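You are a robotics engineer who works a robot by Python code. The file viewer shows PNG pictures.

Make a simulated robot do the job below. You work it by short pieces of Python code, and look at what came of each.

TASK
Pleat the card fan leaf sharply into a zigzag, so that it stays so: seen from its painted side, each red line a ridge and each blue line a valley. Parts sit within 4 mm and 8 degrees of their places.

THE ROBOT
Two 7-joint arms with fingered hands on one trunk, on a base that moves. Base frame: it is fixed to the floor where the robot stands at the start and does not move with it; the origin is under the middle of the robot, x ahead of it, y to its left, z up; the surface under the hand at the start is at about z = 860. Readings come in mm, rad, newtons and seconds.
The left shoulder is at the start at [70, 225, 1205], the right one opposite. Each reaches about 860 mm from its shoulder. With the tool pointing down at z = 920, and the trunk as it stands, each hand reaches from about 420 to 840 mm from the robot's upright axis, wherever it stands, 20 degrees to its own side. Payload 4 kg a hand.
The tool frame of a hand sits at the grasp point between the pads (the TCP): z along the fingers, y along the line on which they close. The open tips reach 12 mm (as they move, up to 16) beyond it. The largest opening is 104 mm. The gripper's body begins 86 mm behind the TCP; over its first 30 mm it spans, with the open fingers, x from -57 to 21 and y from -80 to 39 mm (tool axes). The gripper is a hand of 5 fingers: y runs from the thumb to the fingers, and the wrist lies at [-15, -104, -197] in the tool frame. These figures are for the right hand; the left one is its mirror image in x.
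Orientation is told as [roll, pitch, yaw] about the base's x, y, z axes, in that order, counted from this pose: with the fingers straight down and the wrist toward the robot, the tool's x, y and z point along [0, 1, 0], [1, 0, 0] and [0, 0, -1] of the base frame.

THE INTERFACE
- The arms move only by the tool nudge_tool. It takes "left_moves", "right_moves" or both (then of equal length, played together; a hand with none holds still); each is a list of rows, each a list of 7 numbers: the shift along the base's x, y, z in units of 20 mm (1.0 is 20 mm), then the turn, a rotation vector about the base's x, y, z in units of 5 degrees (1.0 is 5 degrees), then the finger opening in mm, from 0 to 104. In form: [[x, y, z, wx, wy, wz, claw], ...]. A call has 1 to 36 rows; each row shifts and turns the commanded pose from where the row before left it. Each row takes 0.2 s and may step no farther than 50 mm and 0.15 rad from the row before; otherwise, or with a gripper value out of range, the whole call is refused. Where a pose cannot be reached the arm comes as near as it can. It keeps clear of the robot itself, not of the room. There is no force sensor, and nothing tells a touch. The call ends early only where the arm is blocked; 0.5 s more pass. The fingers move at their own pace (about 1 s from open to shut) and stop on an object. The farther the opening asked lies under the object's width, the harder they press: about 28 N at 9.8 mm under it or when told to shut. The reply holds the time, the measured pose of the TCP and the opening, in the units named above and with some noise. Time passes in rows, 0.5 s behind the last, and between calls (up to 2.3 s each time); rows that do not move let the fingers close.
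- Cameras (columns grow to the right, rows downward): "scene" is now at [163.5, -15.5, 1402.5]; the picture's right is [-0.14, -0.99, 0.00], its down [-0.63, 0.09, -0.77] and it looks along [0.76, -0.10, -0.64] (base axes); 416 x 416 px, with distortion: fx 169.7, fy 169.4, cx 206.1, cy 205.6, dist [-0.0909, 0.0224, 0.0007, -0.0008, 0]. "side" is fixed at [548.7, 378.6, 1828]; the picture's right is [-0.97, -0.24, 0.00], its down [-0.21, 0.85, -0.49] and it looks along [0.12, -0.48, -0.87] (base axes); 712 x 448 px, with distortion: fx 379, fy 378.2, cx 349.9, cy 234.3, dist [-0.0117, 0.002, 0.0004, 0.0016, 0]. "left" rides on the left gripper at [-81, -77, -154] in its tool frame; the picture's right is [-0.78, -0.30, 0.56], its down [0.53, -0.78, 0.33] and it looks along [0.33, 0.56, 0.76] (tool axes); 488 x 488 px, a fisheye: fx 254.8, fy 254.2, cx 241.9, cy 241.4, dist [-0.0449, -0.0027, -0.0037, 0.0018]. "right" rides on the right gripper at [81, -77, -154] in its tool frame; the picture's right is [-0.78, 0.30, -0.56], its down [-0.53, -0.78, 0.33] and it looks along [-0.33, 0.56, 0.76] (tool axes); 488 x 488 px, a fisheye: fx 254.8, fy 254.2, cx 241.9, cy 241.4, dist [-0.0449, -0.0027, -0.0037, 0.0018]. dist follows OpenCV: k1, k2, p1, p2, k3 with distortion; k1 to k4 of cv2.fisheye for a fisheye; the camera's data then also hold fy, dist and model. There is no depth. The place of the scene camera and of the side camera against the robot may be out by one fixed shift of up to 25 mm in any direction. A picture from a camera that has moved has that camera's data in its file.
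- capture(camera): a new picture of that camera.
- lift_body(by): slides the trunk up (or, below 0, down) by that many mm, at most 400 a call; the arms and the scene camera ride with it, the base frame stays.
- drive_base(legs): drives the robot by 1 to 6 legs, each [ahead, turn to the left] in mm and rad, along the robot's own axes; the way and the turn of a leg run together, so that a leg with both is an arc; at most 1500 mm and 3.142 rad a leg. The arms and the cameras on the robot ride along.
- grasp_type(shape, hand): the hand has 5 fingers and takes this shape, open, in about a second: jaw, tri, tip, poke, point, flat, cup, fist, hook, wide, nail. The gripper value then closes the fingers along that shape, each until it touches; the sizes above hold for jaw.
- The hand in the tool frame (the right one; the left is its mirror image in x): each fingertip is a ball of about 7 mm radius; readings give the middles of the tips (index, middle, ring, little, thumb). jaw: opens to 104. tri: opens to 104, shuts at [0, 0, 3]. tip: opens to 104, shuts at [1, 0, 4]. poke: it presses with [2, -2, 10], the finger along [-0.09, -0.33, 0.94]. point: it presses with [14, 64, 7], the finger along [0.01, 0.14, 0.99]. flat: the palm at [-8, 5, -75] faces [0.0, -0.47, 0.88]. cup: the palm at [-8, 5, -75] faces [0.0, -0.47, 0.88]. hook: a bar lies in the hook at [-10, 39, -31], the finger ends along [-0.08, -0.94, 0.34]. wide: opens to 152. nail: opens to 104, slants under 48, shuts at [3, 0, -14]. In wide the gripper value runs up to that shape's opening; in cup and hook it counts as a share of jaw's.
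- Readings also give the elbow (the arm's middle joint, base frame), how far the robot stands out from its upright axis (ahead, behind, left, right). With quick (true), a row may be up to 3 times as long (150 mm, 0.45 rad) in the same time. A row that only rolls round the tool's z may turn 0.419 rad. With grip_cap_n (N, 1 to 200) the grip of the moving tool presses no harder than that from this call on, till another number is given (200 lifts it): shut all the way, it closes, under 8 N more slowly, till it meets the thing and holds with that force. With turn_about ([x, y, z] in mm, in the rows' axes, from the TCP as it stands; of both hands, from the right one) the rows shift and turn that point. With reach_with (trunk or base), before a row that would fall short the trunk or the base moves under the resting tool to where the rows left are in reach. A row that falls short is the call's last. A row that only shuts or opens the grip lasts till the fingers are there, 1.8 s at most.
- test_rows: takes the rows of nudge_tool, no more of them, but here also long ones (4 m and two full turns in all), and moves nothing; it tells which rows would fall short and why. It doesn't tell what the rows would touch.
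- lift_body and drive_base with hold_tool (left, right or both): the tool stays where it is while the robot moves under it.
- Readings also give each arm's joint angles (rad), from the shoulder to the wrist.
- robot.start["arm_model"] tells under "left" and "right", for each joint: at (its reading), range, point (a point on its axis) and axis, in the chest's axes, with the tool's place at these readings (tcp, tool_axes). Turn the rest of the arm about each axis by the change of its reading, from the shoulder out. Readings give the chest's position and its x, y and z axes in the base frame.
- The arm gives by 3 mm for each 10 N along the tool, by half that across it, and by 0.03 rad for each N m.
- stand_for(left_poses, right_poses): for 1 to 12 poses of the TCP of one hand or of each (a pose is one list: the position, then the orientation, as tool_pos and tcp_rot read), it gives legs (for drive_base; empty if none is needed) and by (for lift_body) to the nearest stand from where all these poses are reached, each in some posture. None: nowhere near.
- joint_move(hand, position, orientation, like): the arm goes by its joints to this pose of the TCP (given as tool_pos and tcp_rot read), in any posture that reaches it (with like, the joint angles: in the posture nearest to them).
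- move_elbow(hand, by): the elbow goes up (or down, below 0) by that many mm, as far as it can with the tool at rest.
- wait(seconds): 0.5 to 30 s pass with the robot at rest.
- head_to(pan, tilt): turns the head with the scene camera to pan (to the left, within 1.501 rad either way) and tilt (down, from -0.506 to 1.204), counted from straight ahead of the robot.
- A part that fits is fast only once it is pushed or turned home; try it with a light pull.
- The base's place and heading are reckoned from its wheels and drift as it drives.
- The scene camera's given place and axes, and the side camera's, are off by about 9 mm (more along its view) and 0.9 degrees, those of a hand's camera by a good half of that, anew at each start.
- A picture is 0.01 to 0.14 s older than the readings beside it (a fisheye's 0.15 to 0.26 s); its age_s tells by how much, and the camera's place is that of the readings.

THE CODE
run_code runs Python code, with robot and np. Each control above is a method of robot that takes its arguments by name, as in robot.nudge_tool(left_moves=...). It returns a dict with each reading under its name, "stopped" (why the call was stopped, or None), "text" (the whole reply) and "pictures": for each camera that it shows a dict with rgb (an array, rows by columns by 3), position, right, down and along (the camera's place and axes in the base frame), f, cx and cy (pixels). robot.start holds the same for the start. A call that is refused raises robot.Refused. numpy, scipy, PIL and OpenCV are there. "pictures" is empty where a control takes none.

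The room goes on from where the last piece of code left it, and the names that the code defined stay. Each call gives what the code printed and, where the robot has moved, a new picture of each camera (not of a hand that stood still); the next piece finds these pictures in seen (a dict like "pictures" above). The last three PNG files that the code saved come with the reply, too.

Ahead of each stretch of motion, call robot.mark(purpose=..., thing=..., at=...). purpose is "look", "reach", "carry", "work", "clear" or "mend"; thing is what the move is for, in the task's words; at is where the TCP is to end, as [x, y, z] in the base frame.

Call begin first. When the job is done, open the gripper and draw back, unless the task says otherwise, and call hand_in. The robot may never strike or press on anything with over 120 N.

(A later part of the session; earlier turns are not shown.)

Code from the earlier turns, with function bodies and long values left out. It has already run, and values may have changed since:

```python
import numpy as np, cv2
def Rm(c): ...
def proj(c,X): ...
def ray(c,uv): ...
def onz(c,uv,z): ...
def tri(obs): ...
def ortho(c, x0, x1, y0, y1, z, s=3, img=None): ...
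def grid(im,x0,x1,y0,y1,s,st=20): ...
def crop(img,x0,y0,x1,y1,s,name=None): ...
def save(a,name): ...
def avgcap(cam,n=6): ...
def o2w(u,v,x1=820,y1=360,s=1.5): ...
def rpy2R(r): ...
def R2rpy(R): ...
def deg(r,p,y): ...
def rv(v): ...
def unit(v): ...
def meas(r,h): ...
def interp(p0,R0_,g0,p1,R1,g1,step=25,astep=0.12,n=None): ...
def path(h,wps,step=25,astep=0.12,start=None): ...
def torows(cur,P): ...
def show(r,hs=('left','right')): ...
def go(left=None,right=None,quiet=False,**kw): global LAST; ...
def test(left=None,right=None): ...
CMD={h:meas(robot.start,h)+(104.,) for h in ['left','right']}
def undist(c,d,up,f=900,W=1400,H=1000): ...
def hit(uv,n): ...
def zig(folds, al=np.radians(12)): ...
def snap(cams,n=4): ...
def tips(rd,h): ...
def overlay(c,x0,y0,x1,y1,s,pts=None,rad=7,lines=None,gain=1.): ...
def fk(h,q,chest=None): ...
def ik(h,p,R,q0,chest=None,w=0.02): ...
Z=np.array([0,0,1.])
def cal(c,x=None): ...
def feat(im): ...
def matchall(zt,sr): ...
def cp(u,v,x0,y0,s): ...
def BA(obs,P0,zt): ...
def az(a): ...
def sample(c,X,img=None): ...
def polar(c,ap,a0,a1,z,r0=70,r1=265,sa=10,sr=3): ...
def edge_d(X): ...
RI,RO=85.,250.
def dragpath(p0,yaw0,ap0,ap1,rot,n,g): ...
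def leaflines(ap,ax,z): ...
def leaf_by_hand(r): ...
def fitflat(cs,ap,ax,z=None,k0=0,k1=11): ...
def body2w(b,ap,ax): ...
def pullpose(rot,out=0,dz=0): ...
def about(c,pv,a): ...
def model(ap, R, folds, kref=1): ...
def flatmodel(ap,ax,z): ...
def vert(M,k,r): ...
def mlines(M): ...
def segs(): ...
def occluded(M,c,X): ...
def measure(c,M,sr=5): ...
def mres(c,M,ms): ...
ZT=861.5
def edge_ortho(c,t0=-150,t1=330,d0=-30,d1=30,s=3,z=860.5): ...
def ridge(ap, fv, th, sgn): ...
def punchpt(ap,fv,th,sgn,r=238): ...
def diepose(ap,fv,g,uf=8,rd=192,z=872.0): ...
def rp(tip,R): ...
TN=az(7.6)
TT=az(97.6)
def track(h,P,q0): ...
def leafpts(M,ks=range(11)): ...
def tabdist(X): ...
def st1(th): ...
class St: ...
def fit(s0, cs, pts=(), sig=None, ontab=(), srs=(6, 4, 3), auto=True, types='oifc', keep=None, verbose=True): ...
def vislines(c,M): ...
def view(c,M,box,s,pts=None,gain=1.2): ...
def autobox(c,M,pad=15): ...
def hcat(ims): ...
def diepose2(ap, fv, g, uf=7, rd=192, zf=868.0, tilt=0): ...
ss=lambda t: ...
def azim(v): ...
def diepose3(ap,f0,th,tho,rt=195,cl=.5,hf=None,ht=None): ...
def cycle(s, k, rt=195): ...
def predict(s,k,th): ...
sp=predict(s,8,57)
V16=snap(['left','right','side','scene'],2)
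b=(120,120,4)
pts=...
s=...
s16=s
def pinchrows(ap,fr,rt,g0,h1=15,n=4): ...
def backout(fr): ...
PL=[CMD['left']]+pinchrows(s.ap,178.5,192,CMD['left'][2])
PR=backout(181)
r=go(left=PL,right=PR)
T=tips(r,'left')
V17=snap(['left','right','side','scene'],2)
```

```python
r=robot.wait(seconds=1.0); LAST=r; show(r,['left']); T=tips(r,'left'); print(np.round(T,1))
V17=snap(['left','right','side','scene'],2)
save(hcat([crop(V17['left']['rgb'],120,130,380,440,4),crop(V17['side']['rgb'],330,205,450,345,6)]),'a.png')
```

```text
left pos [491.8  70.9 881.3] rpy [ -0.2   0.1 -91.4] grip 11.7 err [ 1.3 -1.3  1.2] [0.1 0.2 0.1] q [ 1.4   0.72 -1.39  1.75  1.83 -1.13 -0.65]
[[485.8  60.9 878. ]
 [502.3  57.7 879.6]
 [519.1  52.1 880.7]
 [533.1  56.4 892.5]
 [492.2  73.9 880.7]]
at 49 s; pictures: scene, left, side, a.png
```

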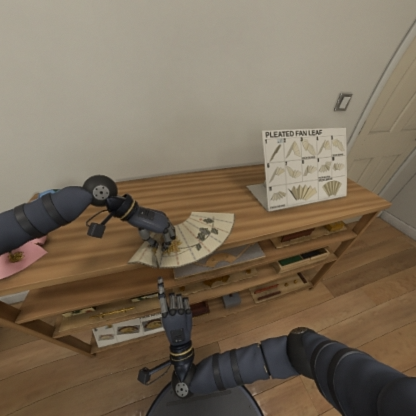

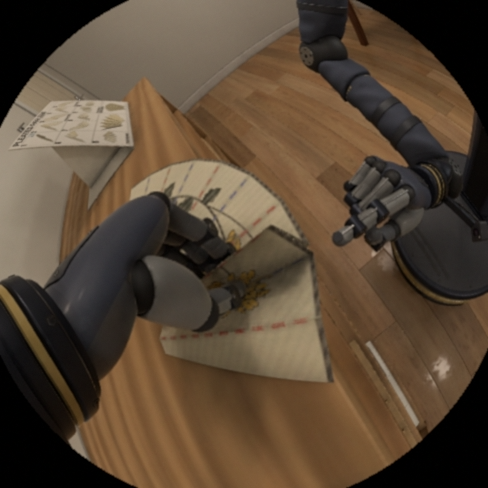

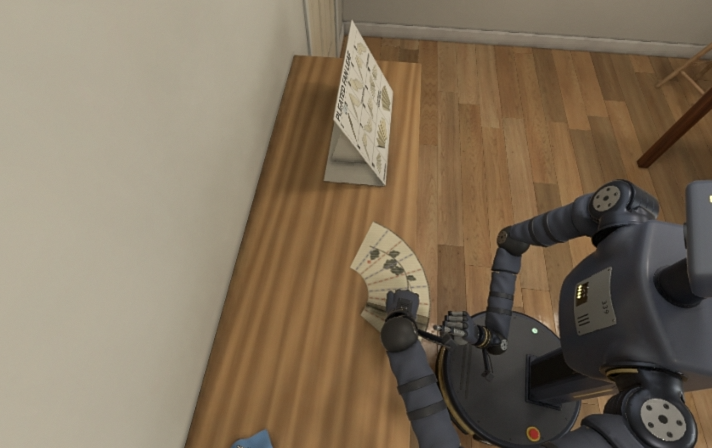

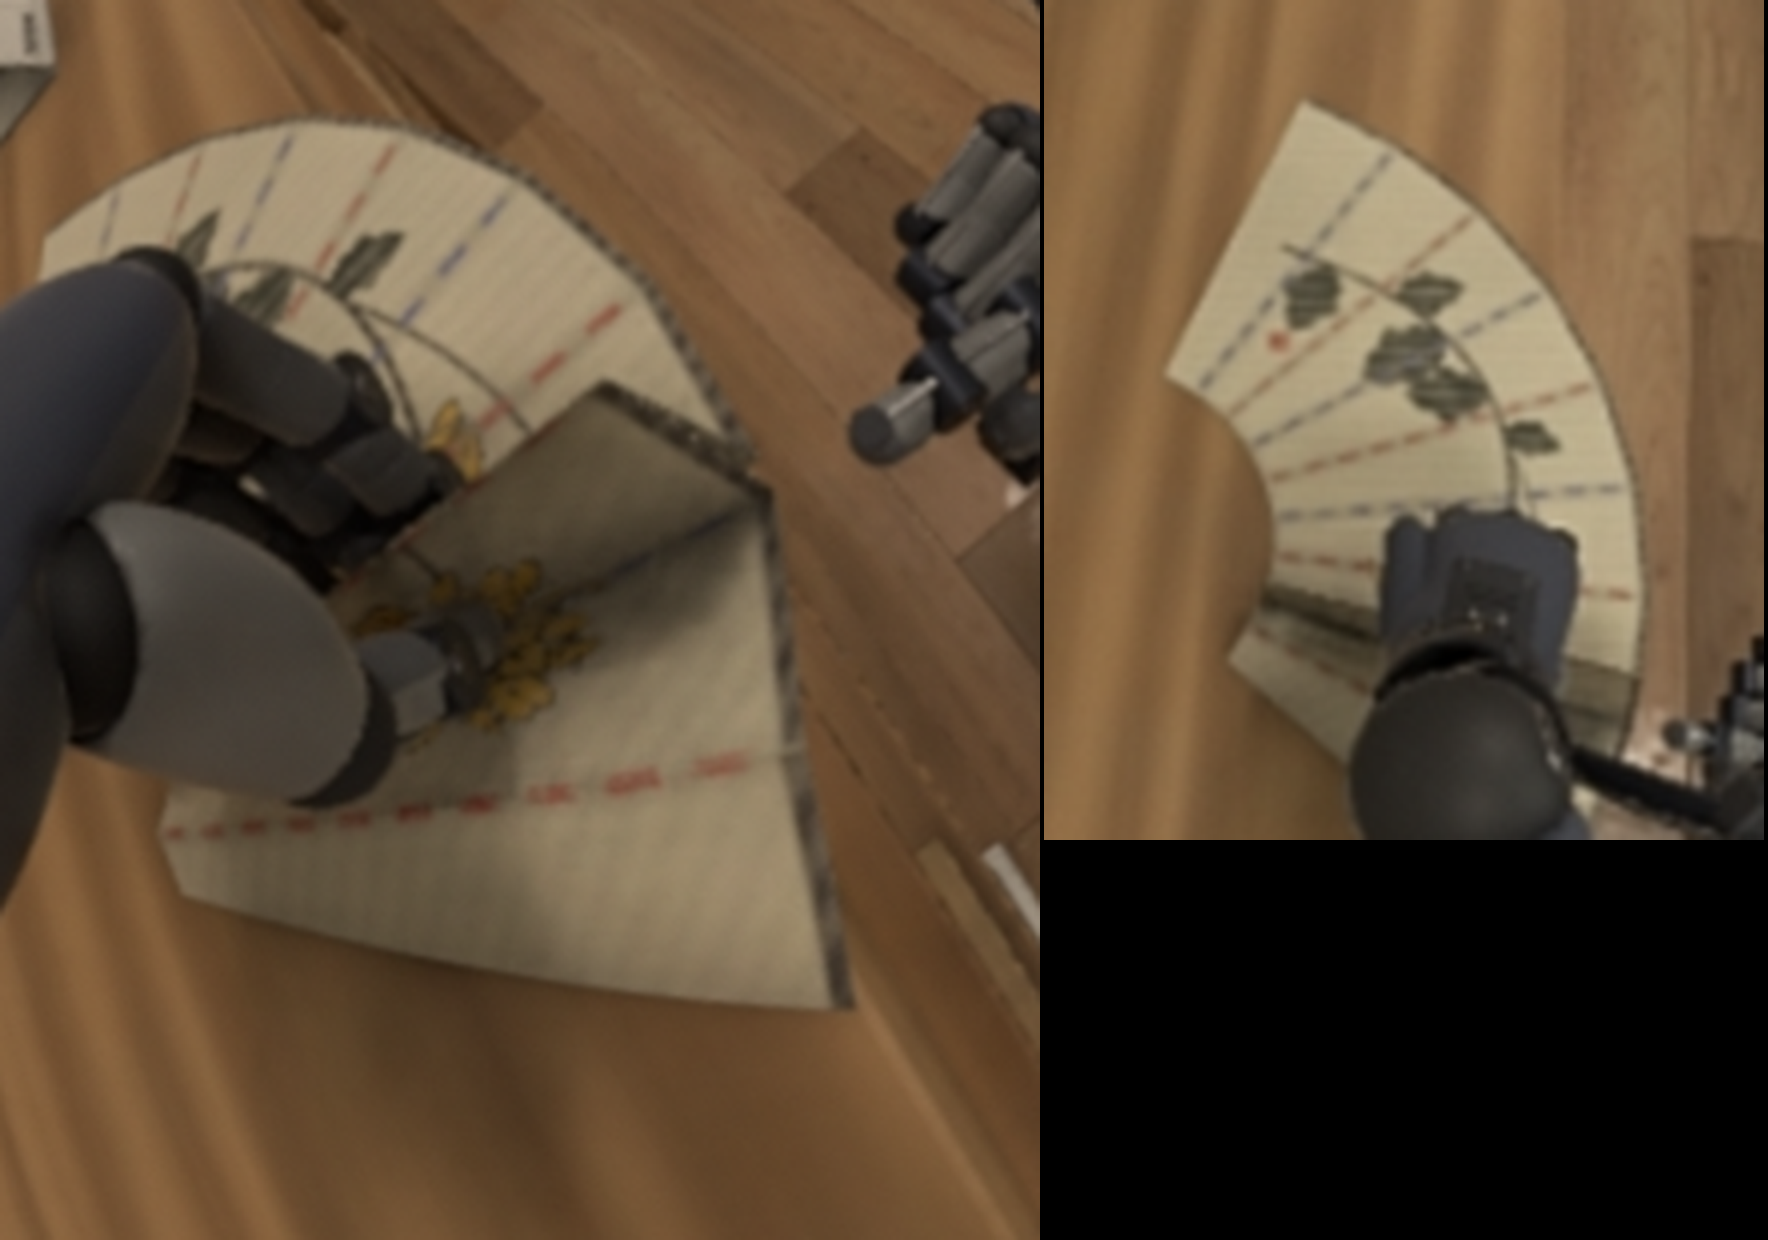

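```python
V17=snap(['left','right','side','scene'],2)
b=(120,130,4); b2=(330,205,6)
pts=[(0,11,RO,cp(855,1009,*b)),(0,10,RO,cp(808,746,*b)),(0,9,RO,cp(772,492,*b)),(0,8,RO,cp(604,379,*b)),(0,6,RO,cp(656,287,*b)),(0,5,RO,cp(528,171,*b)),(0,10,RI,cp(158,833,*b)),(0,11,RI,cp(183,895,*b)),(1,0,RO,cp(1304-1044,97,*b2)),(1,0,RI,cp(1166-1044,373,*b2))]
fo=s16.fo.copy(); fo[6:]=[-85,168,-105,45]
s=St([678,55,ZT],rv([0,0,np.radians(-103)]),fo)
s=fit(s,[V17['left'],V17['side']],pts,sig=[20,20,3,2,2,10]+[2]*5+[6]+[25]*4,ontab=(0,),keep=lambda i,m:m[0][0]<7,srs=(5,3)); s17=s
save(hcat([view(s.C[0],s.M(),(120,130,380,440),4,T),view(s.C[1],s.M(),(330,205,450,345),6)]),'a.png')
```

```text
apex [678.7  48.6 862. ] edge_d 207.3 folds [  -0.2   -0.8    0.2    0.6    2.   -10.2  -78.4  172.1 -106.6   49.6]
 azim [-101.1 -113.1 -125.1 -137.1 -149.1 -161.1 -173.1  175.   174.3  173.4  162.1  151.7]
 z_out [-0.1 -0.6 -0.9 -0.4 -0.1 -0.2 -2.2  5.2 57.   5.2 23.6 -2.2]
 z_in [ 0.3  0.1  0.   0.2  0.3  0.2 -0.4  2.1 19.7  2.1  8.4 -0.4]
 d_out [127.2  79.7  37.8   3.3 -22.3 -37.8 -42.6 -36.6 -29.7 -35.  -17.4   4.8]
 sd folds [1.5 1.4 1.3 1.2 1.2 2.4 3.3 1.5 0.9 1.3] rms 0.41 [22, 40]
 pt res [0.2 0.5 0.5 0.5 0.6 0.3 0.3 0.1 0.1 0.8]
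at 49 s; pictures: a.png
```

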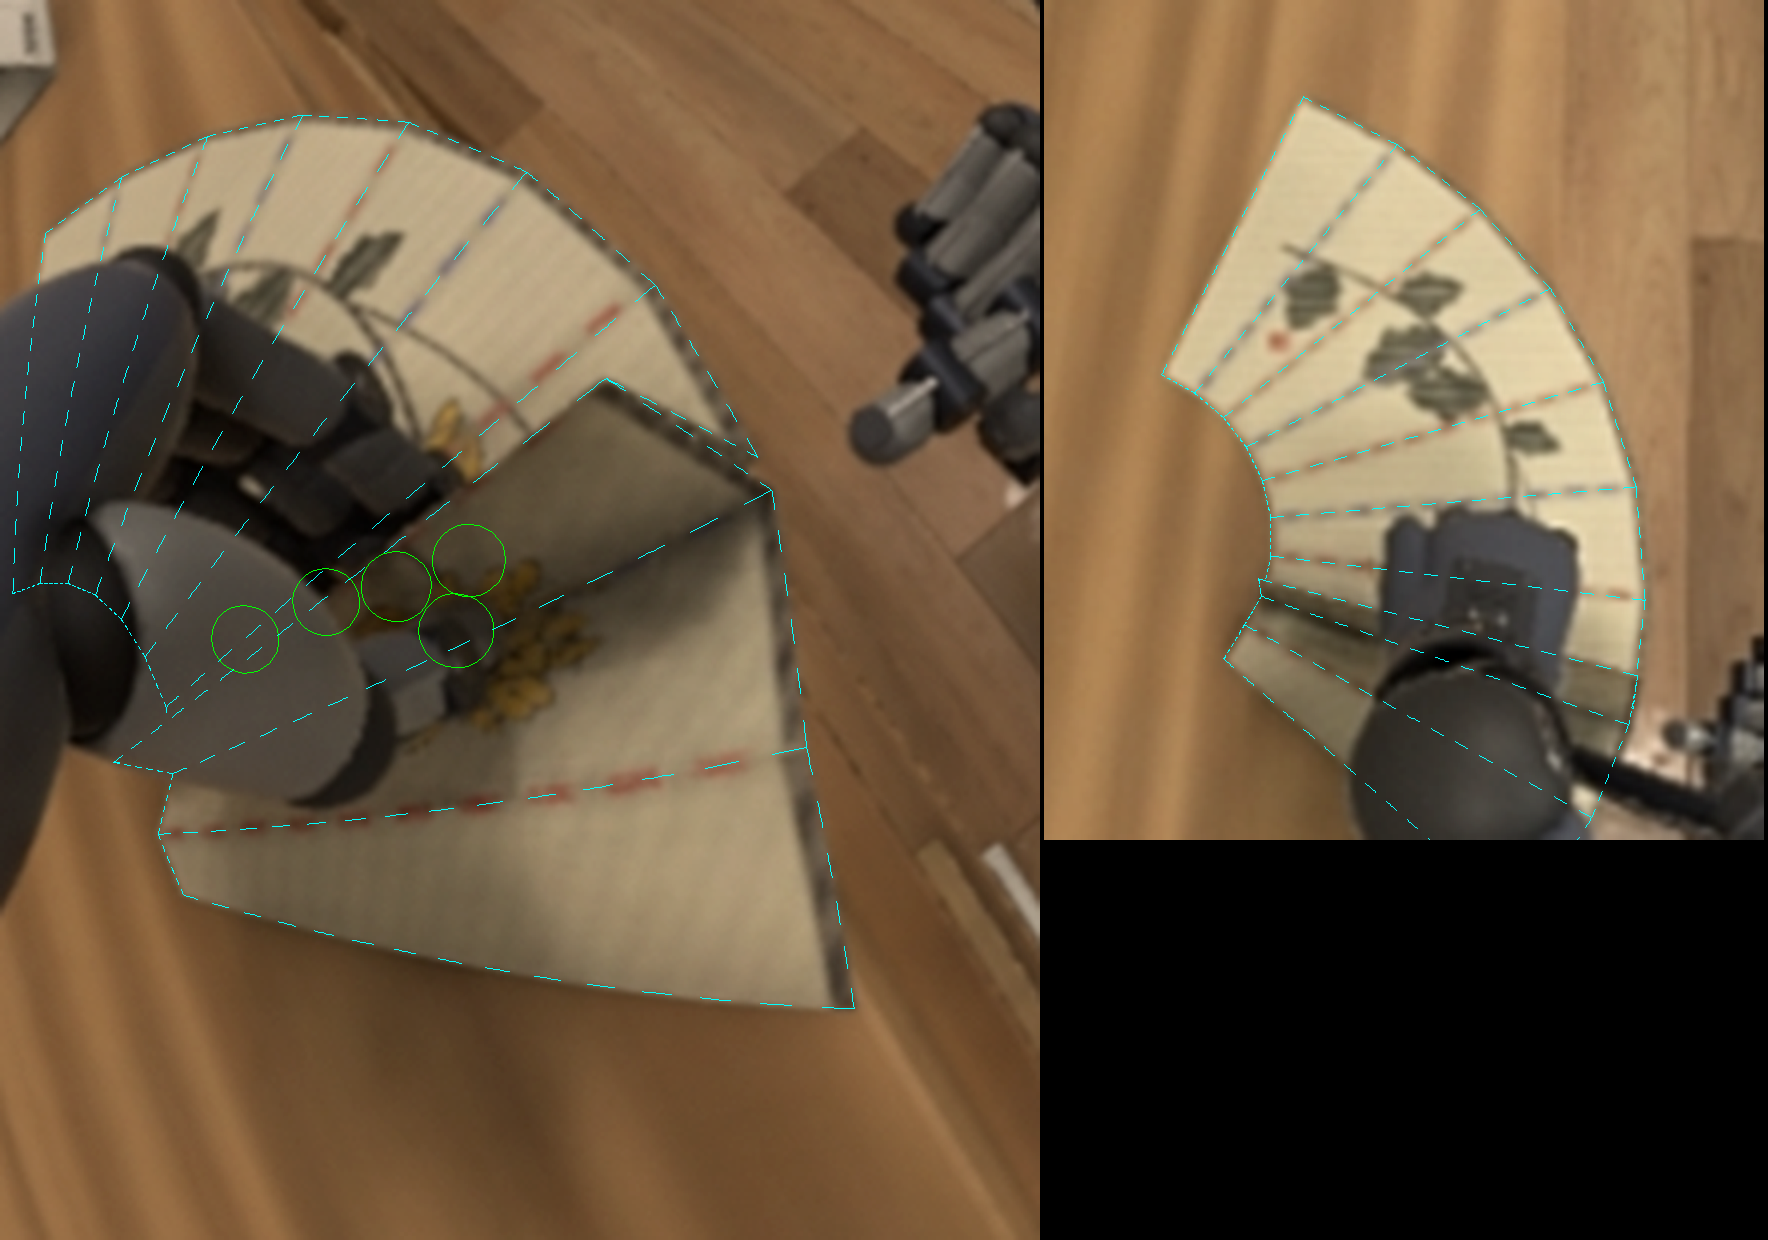

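```python
def release(shift,g1=44,zt_=918):
    c0=CMD['left']; y=c0[1][:,1]; p=c0[0]+shift
    P=path('left',[(p,None,0,2)]) if np.linalg.norm(shift)>0 else []
    for g,dz in [(12,0),(24,0),(34,2),(g1,6)]: P.append((p-y*g/2+Z*dz,c0[1],g))
    q=P[-1][0].copy(); q[2]=zt_
    return P+path('left',[(q,None,g1+10,3)],start=P[-1])
PL=release(TN*10+TT*6)
robot.mark(purpose='clear',thing='card fan leaf',at=list(PL[-1][0]))
r=go(left=PL); V18=snap(['left','right','side','scene'],2)
save(hcat([crop(V18['left']['rgb'],120,130,380,440,4),crop(V18['scene']['rgb'],115,190,245,285,6)]),'a.png')
```

```text
left pos [499.5 100.8 917. ] rpy [ -0.2   0.1 -91.4] grip 52.6 err [-0.7 -0.6 -1. ] [0.1 0.2 0.1] q [ 1.44  0.76 -1.33  1.72  1.9  -1.23 -0.7 ]
at 51 s; pictures: scene, left, side, a.png
```

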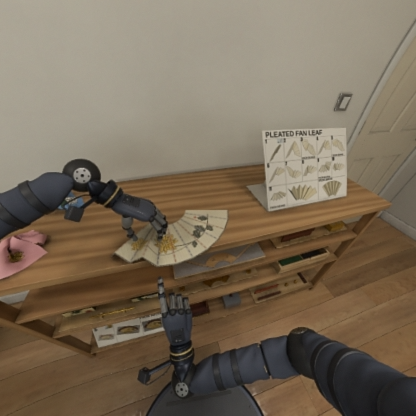

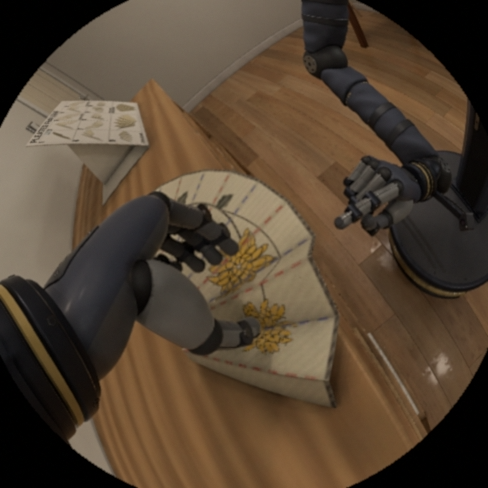

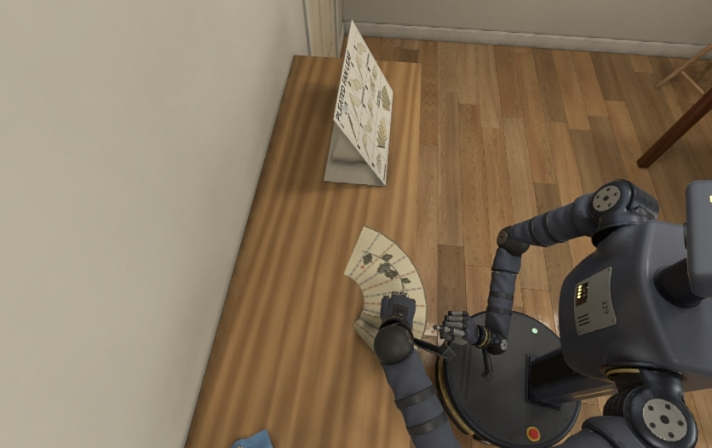

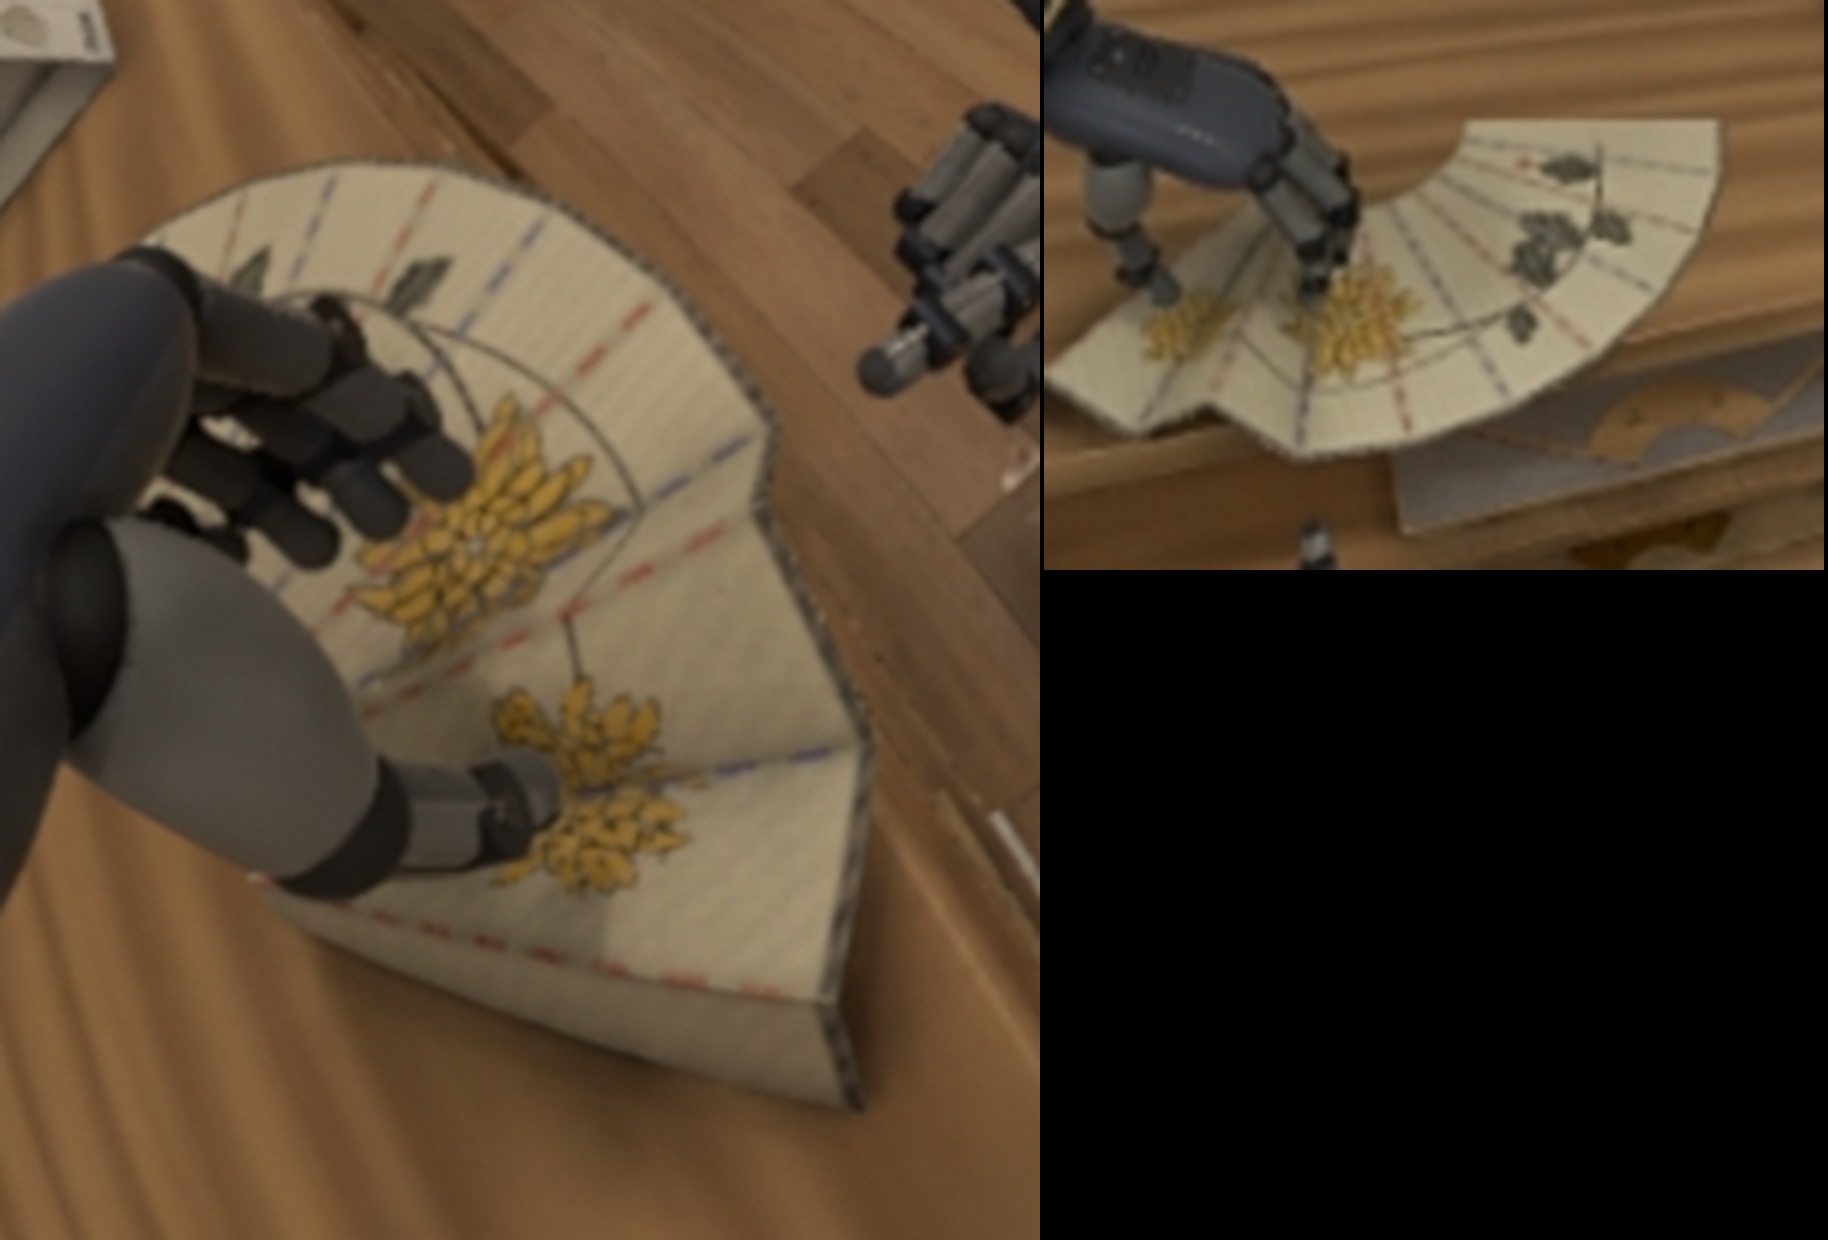

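```python
V18=snap(['left','right','side','scene'],3)
b=(120,130,4)
pts=[(0,11,RO,cp(865,1111,*b)),(0,10,RO,cp(835,1003,*b)),(0,9,RO,cp(873,743,*b)),(0,8,RO,cp(770,511,*b)),(0,7,RO,cp(778,424,*b)),(0,6,RO,cp(676,283,*b)),(0,5,RO,cp(558,199,*b)),(0,10,RI,cp(246,878,*b)),(1,0,RO,np.array([364,226.5])),(1,0,RI,np.array([343.5,274])),(2,8,RO,cp(1208-1044,406,115,190,6)),(2,9,RO,cp(1138-1044,437,115,190,6))]
fo=s17.fo.copy(); fo[5:]=[0,-35,70,-65,75]
s=St([686,65,ZT],rv([0,0,np.radians(-96)]),fo)
s=fit(s,[V18['left'],V18['side'],V18['scene']],pts,sig=[20,20,3,2,2,10]+[2]*5+[6]+[25]*4,ontab=(0,),keep=lambda i,m:m[0][0]<7,srs=(5,3)); s18=s
save(hcat([view(s.C[0],s.M(),(120,130,380,440),4),view(cal(V18['right']),s.M(),(100,140,310,300),4)]),'a.png')
```

```text
apex [684.5  72.7 862.4] edge_d 216.3 folds [ -0.1  -1.    0.1   0.2  -0.   -3.7 -45.6  84.1 -63.8  77.4]
 azim [ -97.  -109.  -121.  -133.  -145.  -157.  -169.   179.1  171.3  161.4  150.7  143.1]
 z_out [-0.4 -1.1 -1.6 -1.1 -0.6 -0.1  0.4  4.4 44.  13.7 37.6 -3. ]
 z_in [ 0.4  0.2  0.   0.2  0.4  0.6  0.7  2.1 15.6  5.3 13.4 -0.4]
 d_out [153.4 104.5  60.5  23.2  -5.6 -24.7 -33.3 -30.9 -20.   -7.8  18.5  37.9]
 sd folds [1.5 1.3 1.2 1.2 1.2 1.7 1.5 1.1 1.7 1.4] rms 0.57 [29, 43, 38]
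 pt res [0.7 0.3 1.2 0.8 0.6 0.5 0.2 0.5 1.4 0.6 0.5 1.1]
at 51 s; pictures: a.png
```

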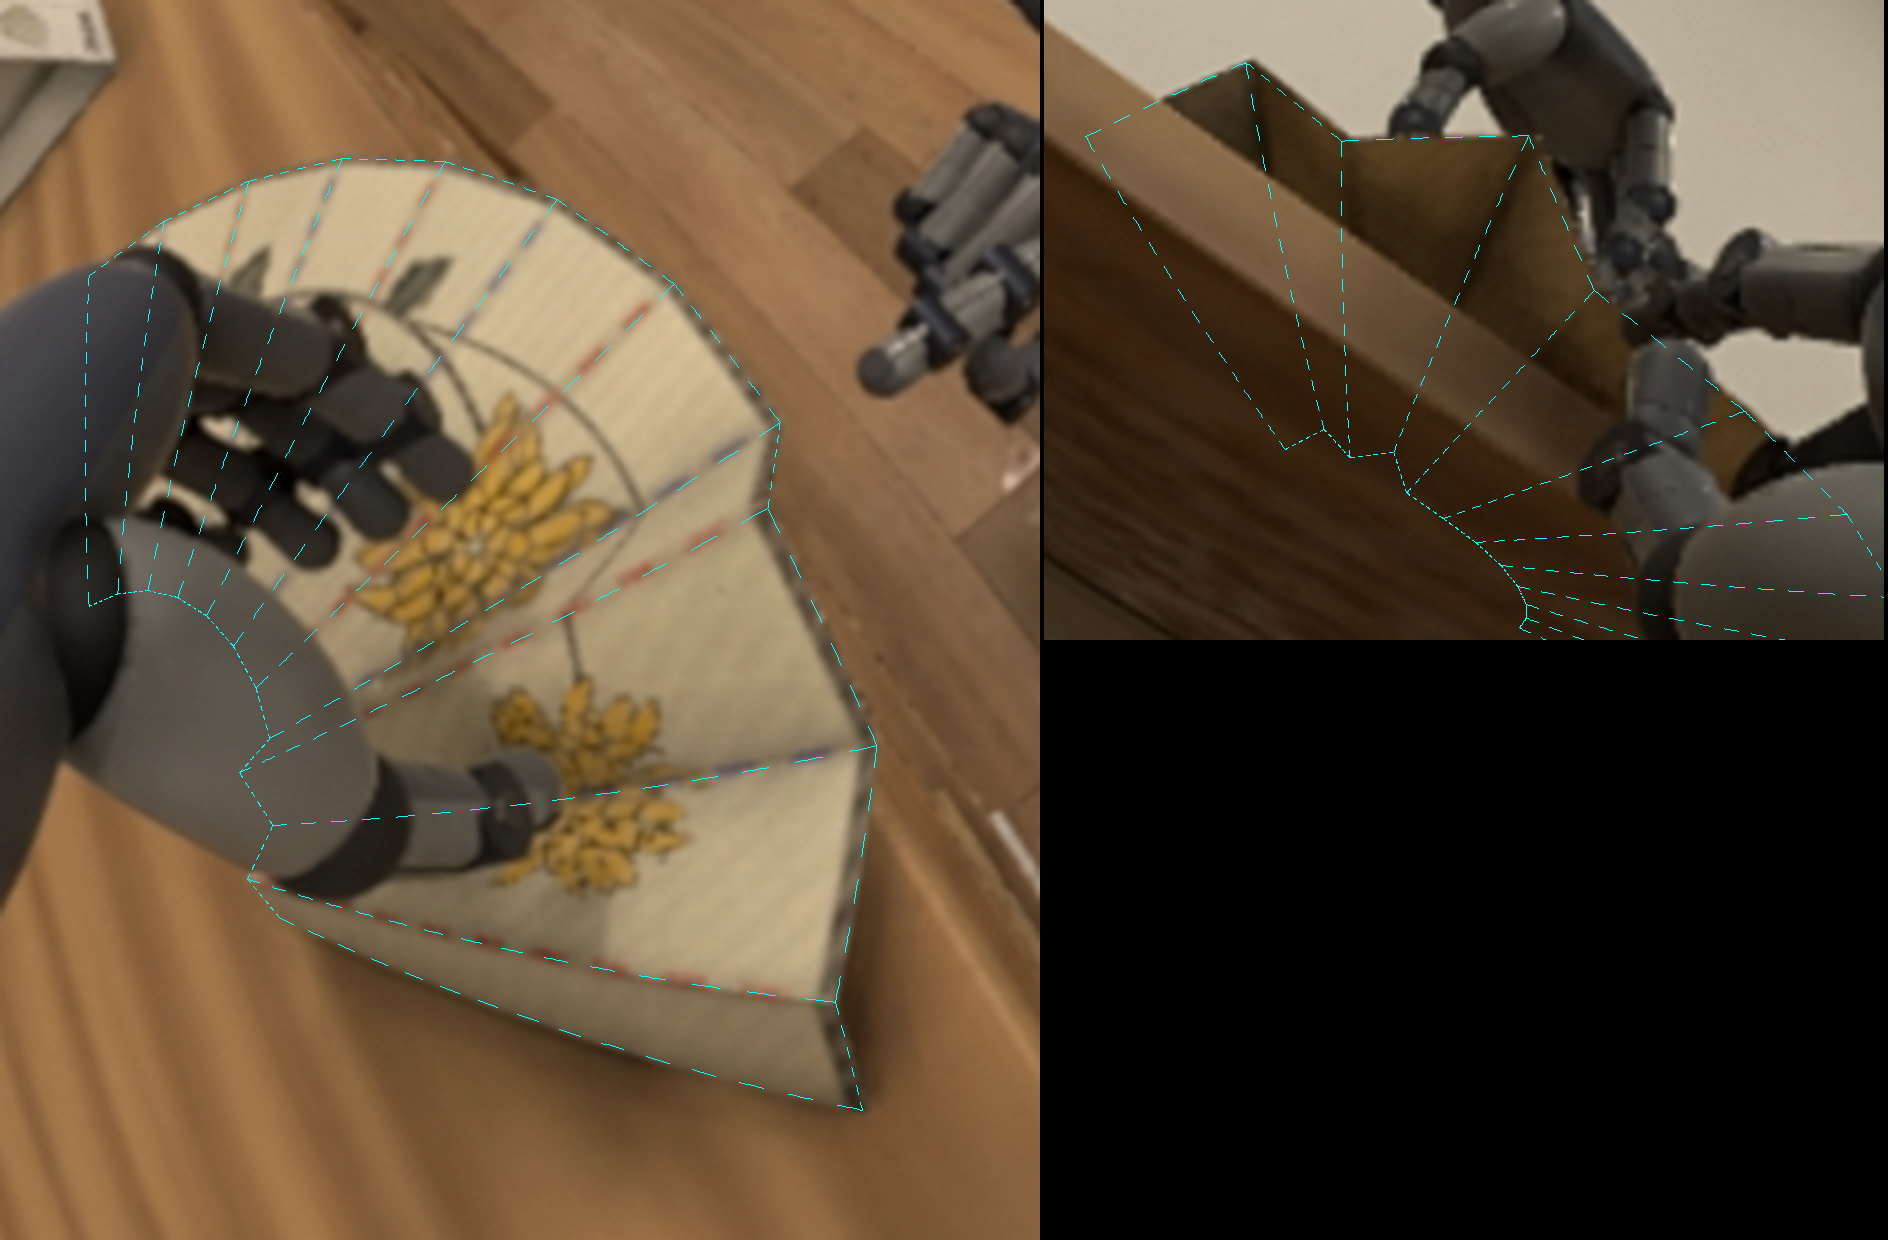

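```python
def do_ready(s,k,label):
    L,Rr,L2,R2=cycle(s,k)
    up=L[0][0].copy(); up[2]=max(CMD['left'][0][2],916)
    AL_=path('left',[(up,L[0][1],L[0][2]),(L[0][0]+Z*14,None,None,2),L[0]+(2,)],astep=.12)
    AR_=path('right',[(Rr[0][0]-Z*12-TN*15,Rr[0][1],0,len(AL_)-2),(Rr[0][0]-Z*8+[.6,1.5,0],None,0,2)])
    t=test(left=AL_+L,right=AR_+Rr); assert t.startswith('every'),t
    robot.mark(purpose='reach',thing='card fan leaf: %s red line'%label,at=list(L[0][0]))
    return go(left=AL_,right=AR_)
def do_punch(s,k,label):
    L,Rr,L2,R2=cycle(s,k); off=np.array([.8,1.5,0]); Rr=[(p+off,R,g) for p,R,g in Rr]
    L[0]=(L[0][0],L[0][1],CMD['left'][2]); L[1]=L[0]
    robot.mark(purpose='work',thing='card fan leaf: raise the %s ridge'%label,at=list(Rr[-1][0]))
    return go(left=L,right=Rr)
r=do_ready(s18,6,'third'); V19=snap(['left','side','scene'],2)
s=fit(s18,[V19['left'],V19['side'],V19['scene']],sig=[6,6,2,1,1,3]+[1.5]*5+[4]*5,ontab=(0,5),keep=lambda i,m:m[0][0]<7 or (i==0 and m[5]=='o'),srs=(6,4,3)); s19=s
save(view(s.C[0],s.M(),(110,120,400,460),4,np.r_[tips(r,'left'),tips(r,'right')[[0]]]),'a.png')
```

```text
f0 -181.0 tho 49.9 g [63.6 63.6 60.2 56.5 52.6 48.6 44.  39.7 35.1 28.1 20.  12.8  6.1  0. ] tip d -18.3
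left pos [505.2  35.2 872. ] rpy [ -0.1  -0.6 -67.1] grip 62.4 err [ 0.5 -1.4 -0.6] [-0.   0.1 -0.1] q [ 1.45  0.68 -1.49  1.85  1.48 -0.94 -0.  ]
right pos [452.1  13.4 784.9] rpy [  7.3 -87.9  -0.4] grip 0.1 err [-0.9 -1.7 -0.2] [ 0.3  0.1 -0.1] q [ 0.52  0.31 -1.7   1.53 -1.69 -1.64  1.98]
apex [684.6  73.1 862.4] edge_d 216.5 folds [ -0.3  -0.7   0.3   0.5   1.2  -2.6 -47.8  78.9 -64.   77.4]
 azim [ -97.3 -109.3 -121.3 -133.3 -145.3 -157.3 -169.3  178.7  170.8  160.5  150.3  141.9]
 z_out [-0.3 -0.9 -1.1 -0.7 -0.4 -0.6 -1.8 -0.5 38.9 12.1 39.9  2.3]
 z_in [ 0.5  0.3  0.2  0.4  0.5  0.4  0.   0.4 13.8  4.7 14.2  1.4]
 d_out [152.2 103.4  59.5  22.5  -6.1 -24.9 -33.2 -30.5 -20.1  -5.8  20.1  41.8]
 sd folds [1.  1.  1.  1.1 1.2 2.4 2.8 2.2 3.9 4. ] rms 0.45 [32, 39, 30]
at 53 s; pictures: scene, right, left, side, a.png
```

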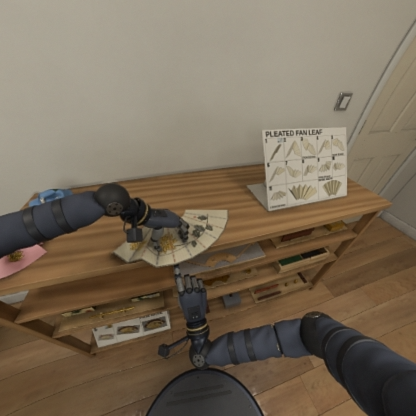

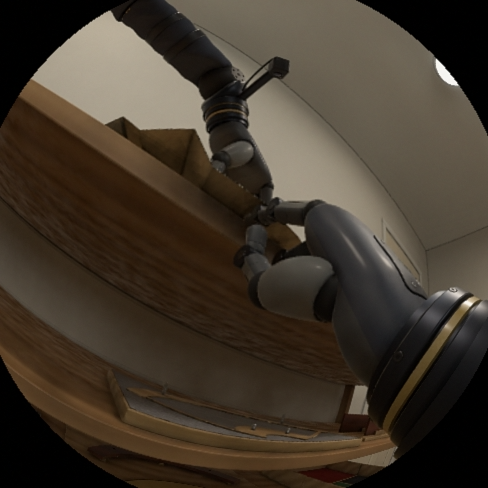

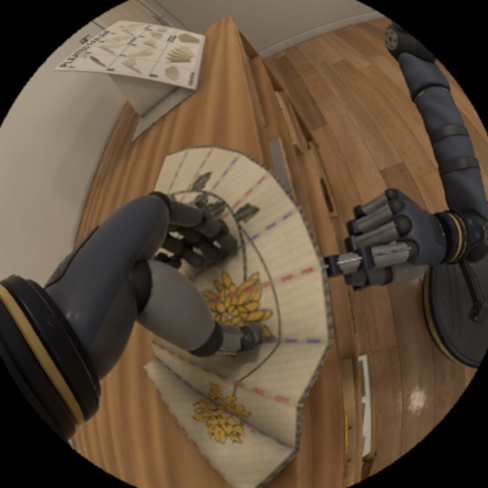

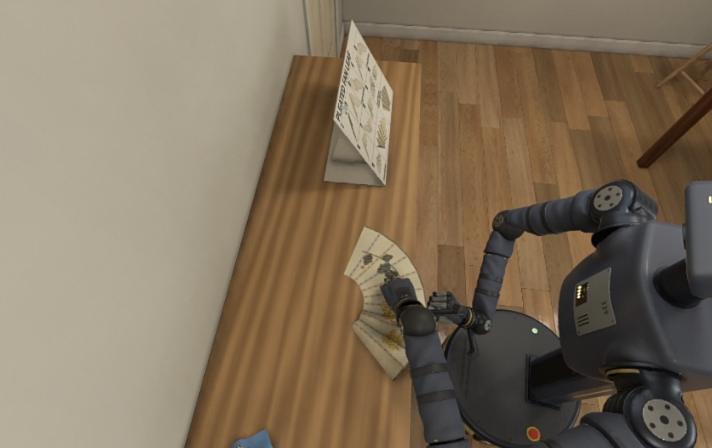

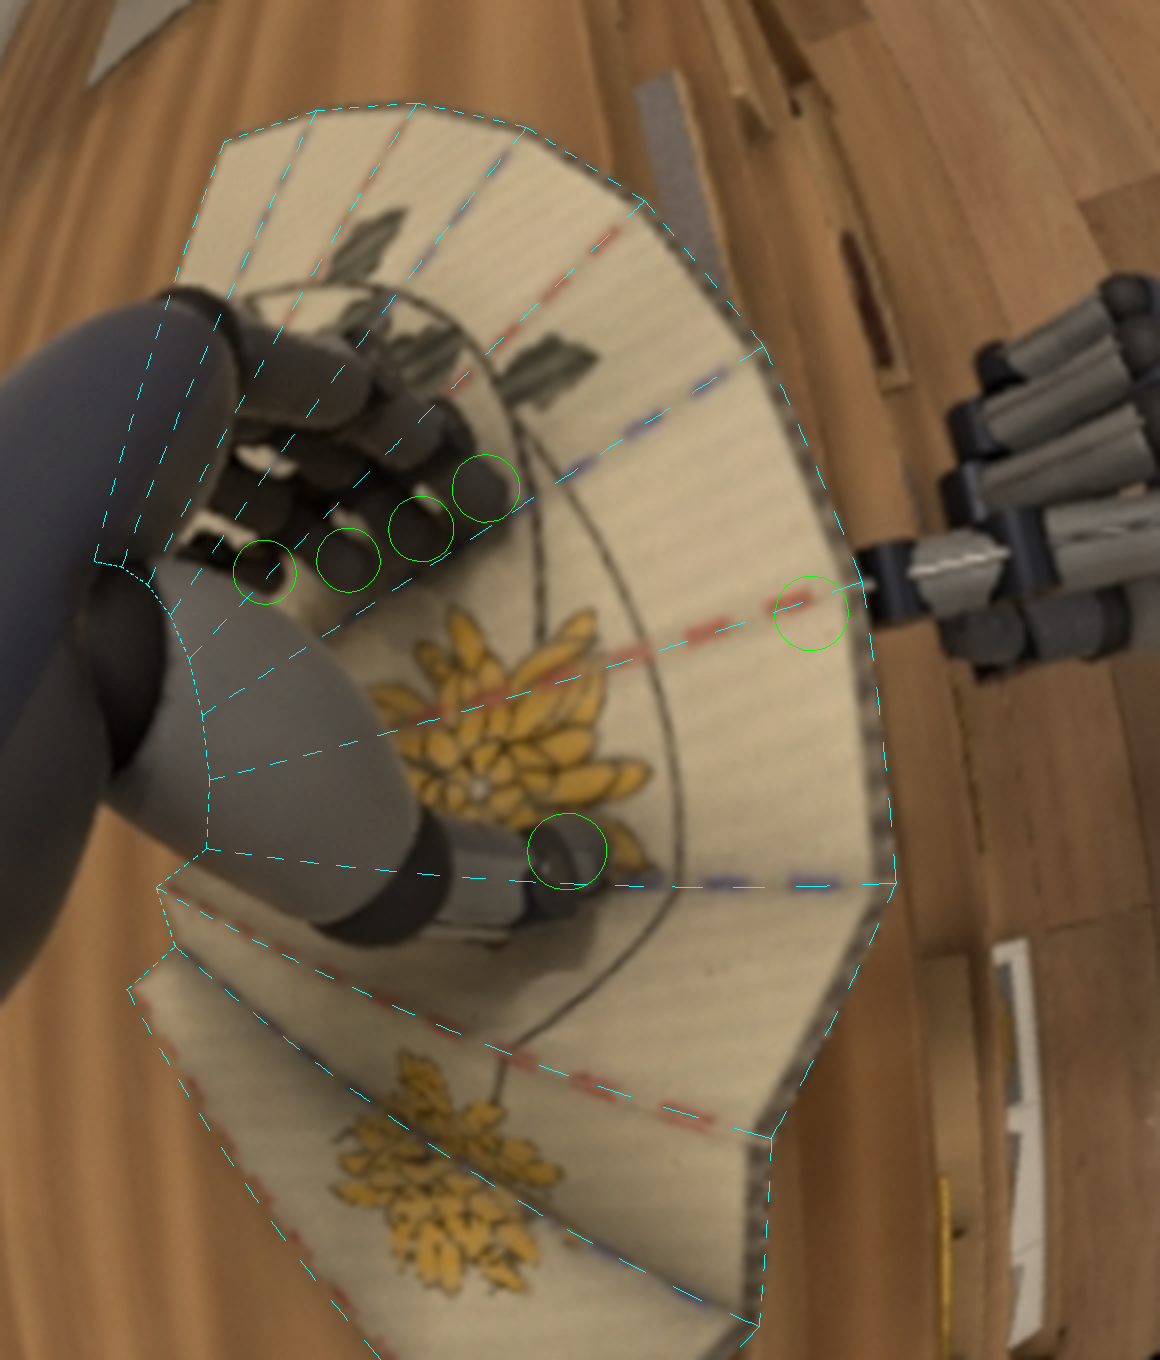

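```python
r=do_punch(s19,6,'third'); V20=snap(['left','side'],1)
sp=predict(s19,6,57)
save(hcat([view(cal(V20['left']),sp.M(),(110,120,400,460),3,np.r_[tips(r,'left'),tips(r,'right')[[0]]]),view(cal(V20['side']),sp.M(),(320,205,450,400),5)]),'a.png')
```

```text
f0 -181.3 tho 49.2 g [63.7 63.7 60.3 56.6 52.6 48.7 44.  39.8 35.2 28.1 20.1 12.8  6.1  0. ] tip d -18.2
left pos [494.9  52.6 876. ] rpy [  0.1   4.6 -78.2] grip 38.9 err [ 0.  -1.3  0.9] [-0.2 -0.1 -0.1] q [ 1.47  0.66 -1.48  1.8   1.64 -1.07 -0.27]
right pos [451.1  37.5 829.1] rpy [  2.1 -87.9   4.7] grip 95.9 err [-0.1 -1.4  0.9] [0.1 0.1 0.1] q [ 0.55  0.29 -1.68  1.65 -1.66 -1.6   1.84]
at 55 s; pictures: scene, right, left, side, a.png
```

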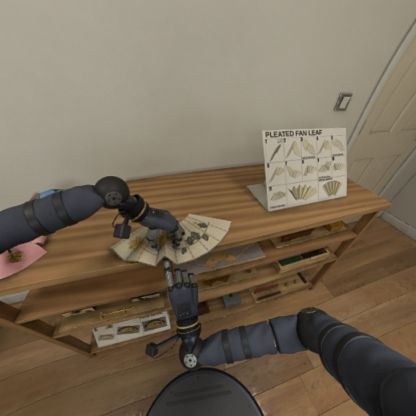

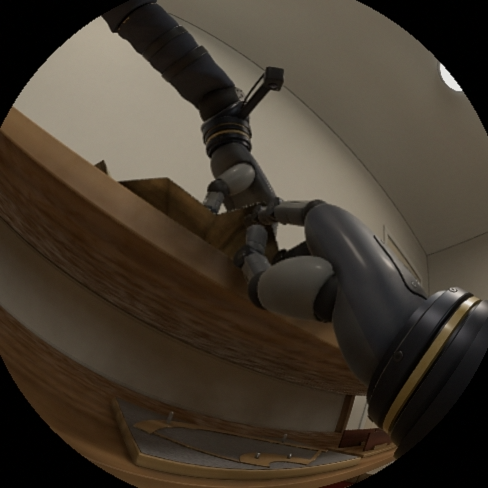

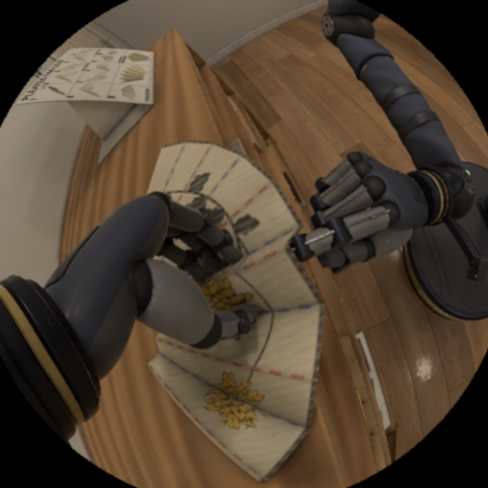

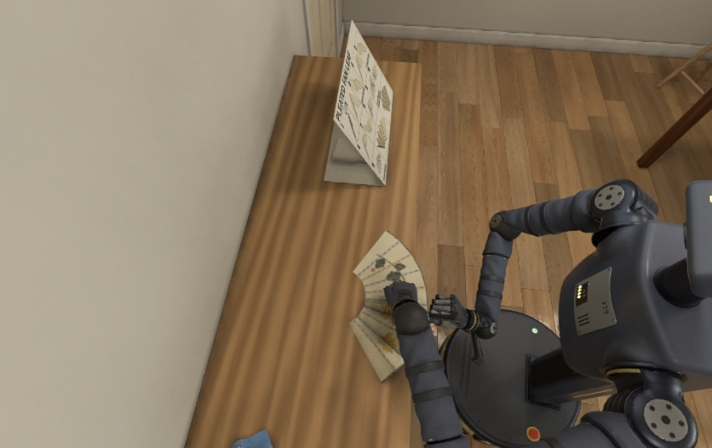

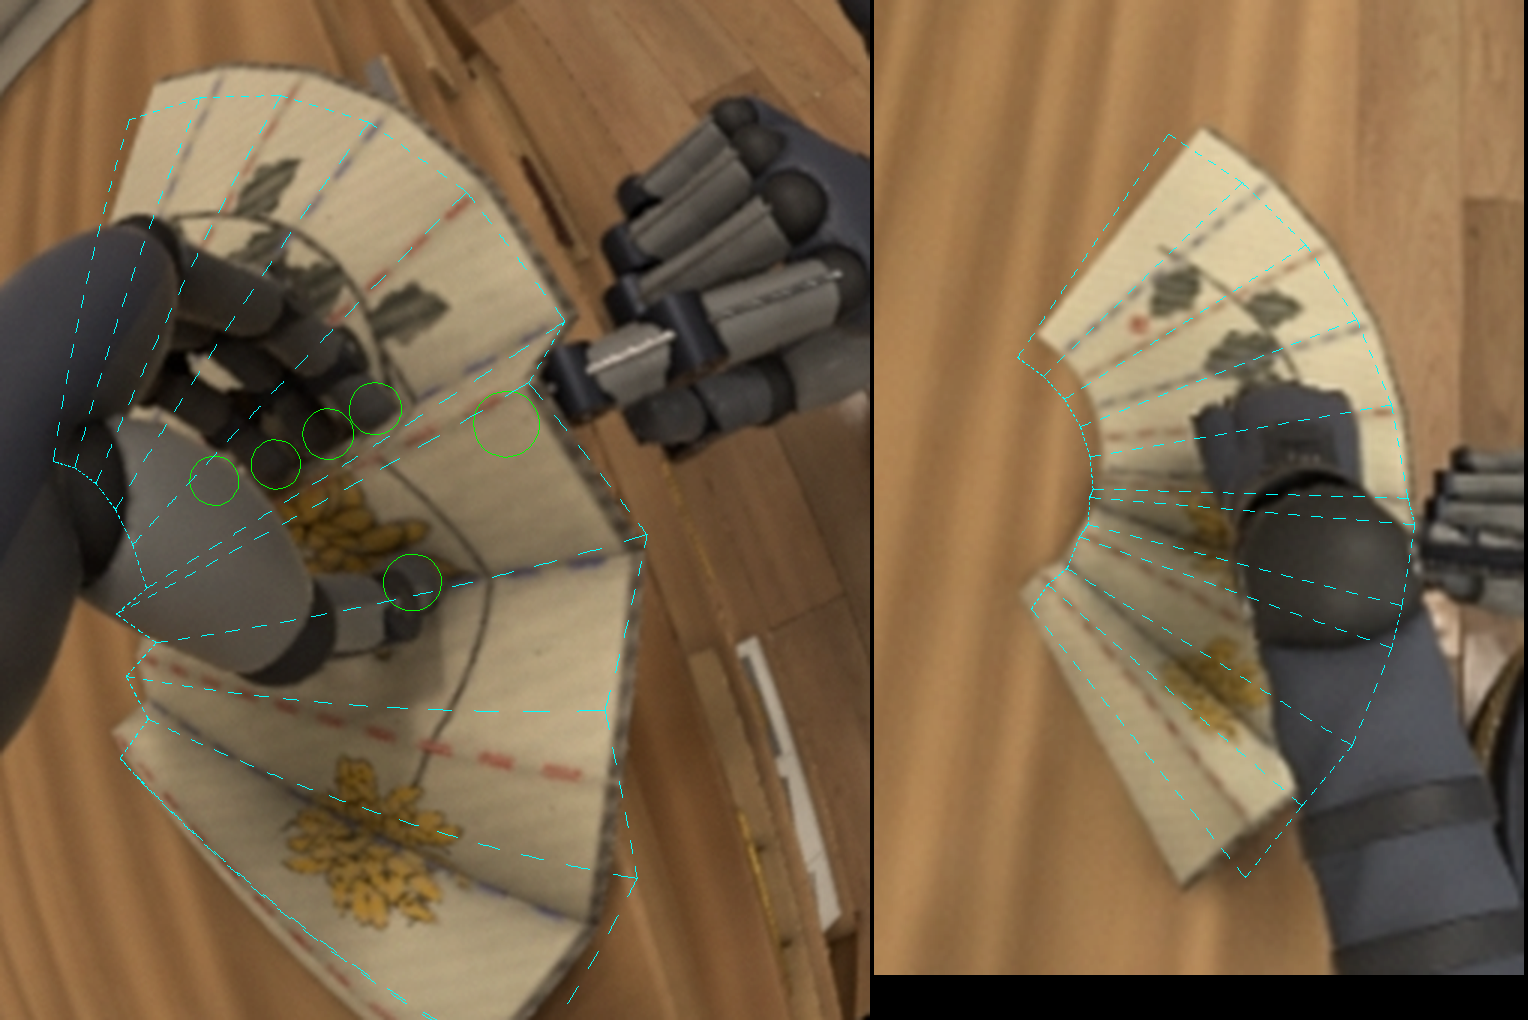

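```python
def do_pinch(label,yaw=-87.5,h1=19,hold=3,shift=(0,0,0)):
    c0=CMD['left']; p1=np.r_[c0[0][:2],ZT+h1+3.6]+shift; R1=deg(0,0,yaw)
    PL=[c0]+interp(c0[0],c0[1],c0[2],p1,R1,6,n=4)+[(p1,R1,0.)]*2; PR=backout(182)
    robot.mark(purpose='work',thing='card fan leaf: pinch the %s ridge sharp'%label,at=list(p1))
    r=go(left=PL,right=PR)
    for h in hold:
        r=robot.wait(seconds=h); print('t',r['time_s'],'grip',r['left_grip_width'],r['left_fingertips'])
    return r
r=do_pinch('third',hold=[2,2,8]); LAST=r; T=tips(r,'left')
V21=snap(['left','side','scene'],2)
save(hcat([crop(V21['left']['rgb'],120,130,400,470,4),crop(V21['side']['rgb'],330,205,450,400,6)]),'a.png')
```

```text
left pos [495.2  52.8 884.4] rpy [ -0.2   0.2 -87.4] grip 0.0 err [ 0.3 -1.1  0.3] [0.2 0.2 0.1] q [ 1.42  0.68 -1.41  1.75  1.78 -1.09 -0.54]
right pos [407.9  36.6 781.4] rpy [  3.2 -88.    3.7] grip 0.1 err [-1.3 -0.8 -0.8] [0.1 0.  0.1] q [ 0.45  0.26 -1.72  1.54 -1.75 -1.68  1.9 ]
t 60.1 grip 0.0 [[-6.1, 3.1, 3.6], [11.2, 6.7, 4.4], [27.9, 4.4, 0.7], [42.9, 6.2, -11.5], [3.3, 2.9, 0.0]]
t 62.1 grip 0.0 [[-6.1, 3.1, 3.6], [11.2, 6.7, 4.4], [27.9, 4.4, 0.7], [42.9, 6.2, -11.5], [3.3, 2.9, 0.0]]
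t 70.1 grip 0.0 [[-6.1, 3.1, 3.6], [11.2, 6.7, 4.4], [27.9, 4.4, 0.7], [42.9, 6.2, -11.5], [3.3, 2.9, 0.0]]
at 70 s; pictures: scene, right, left, side, a.png
```

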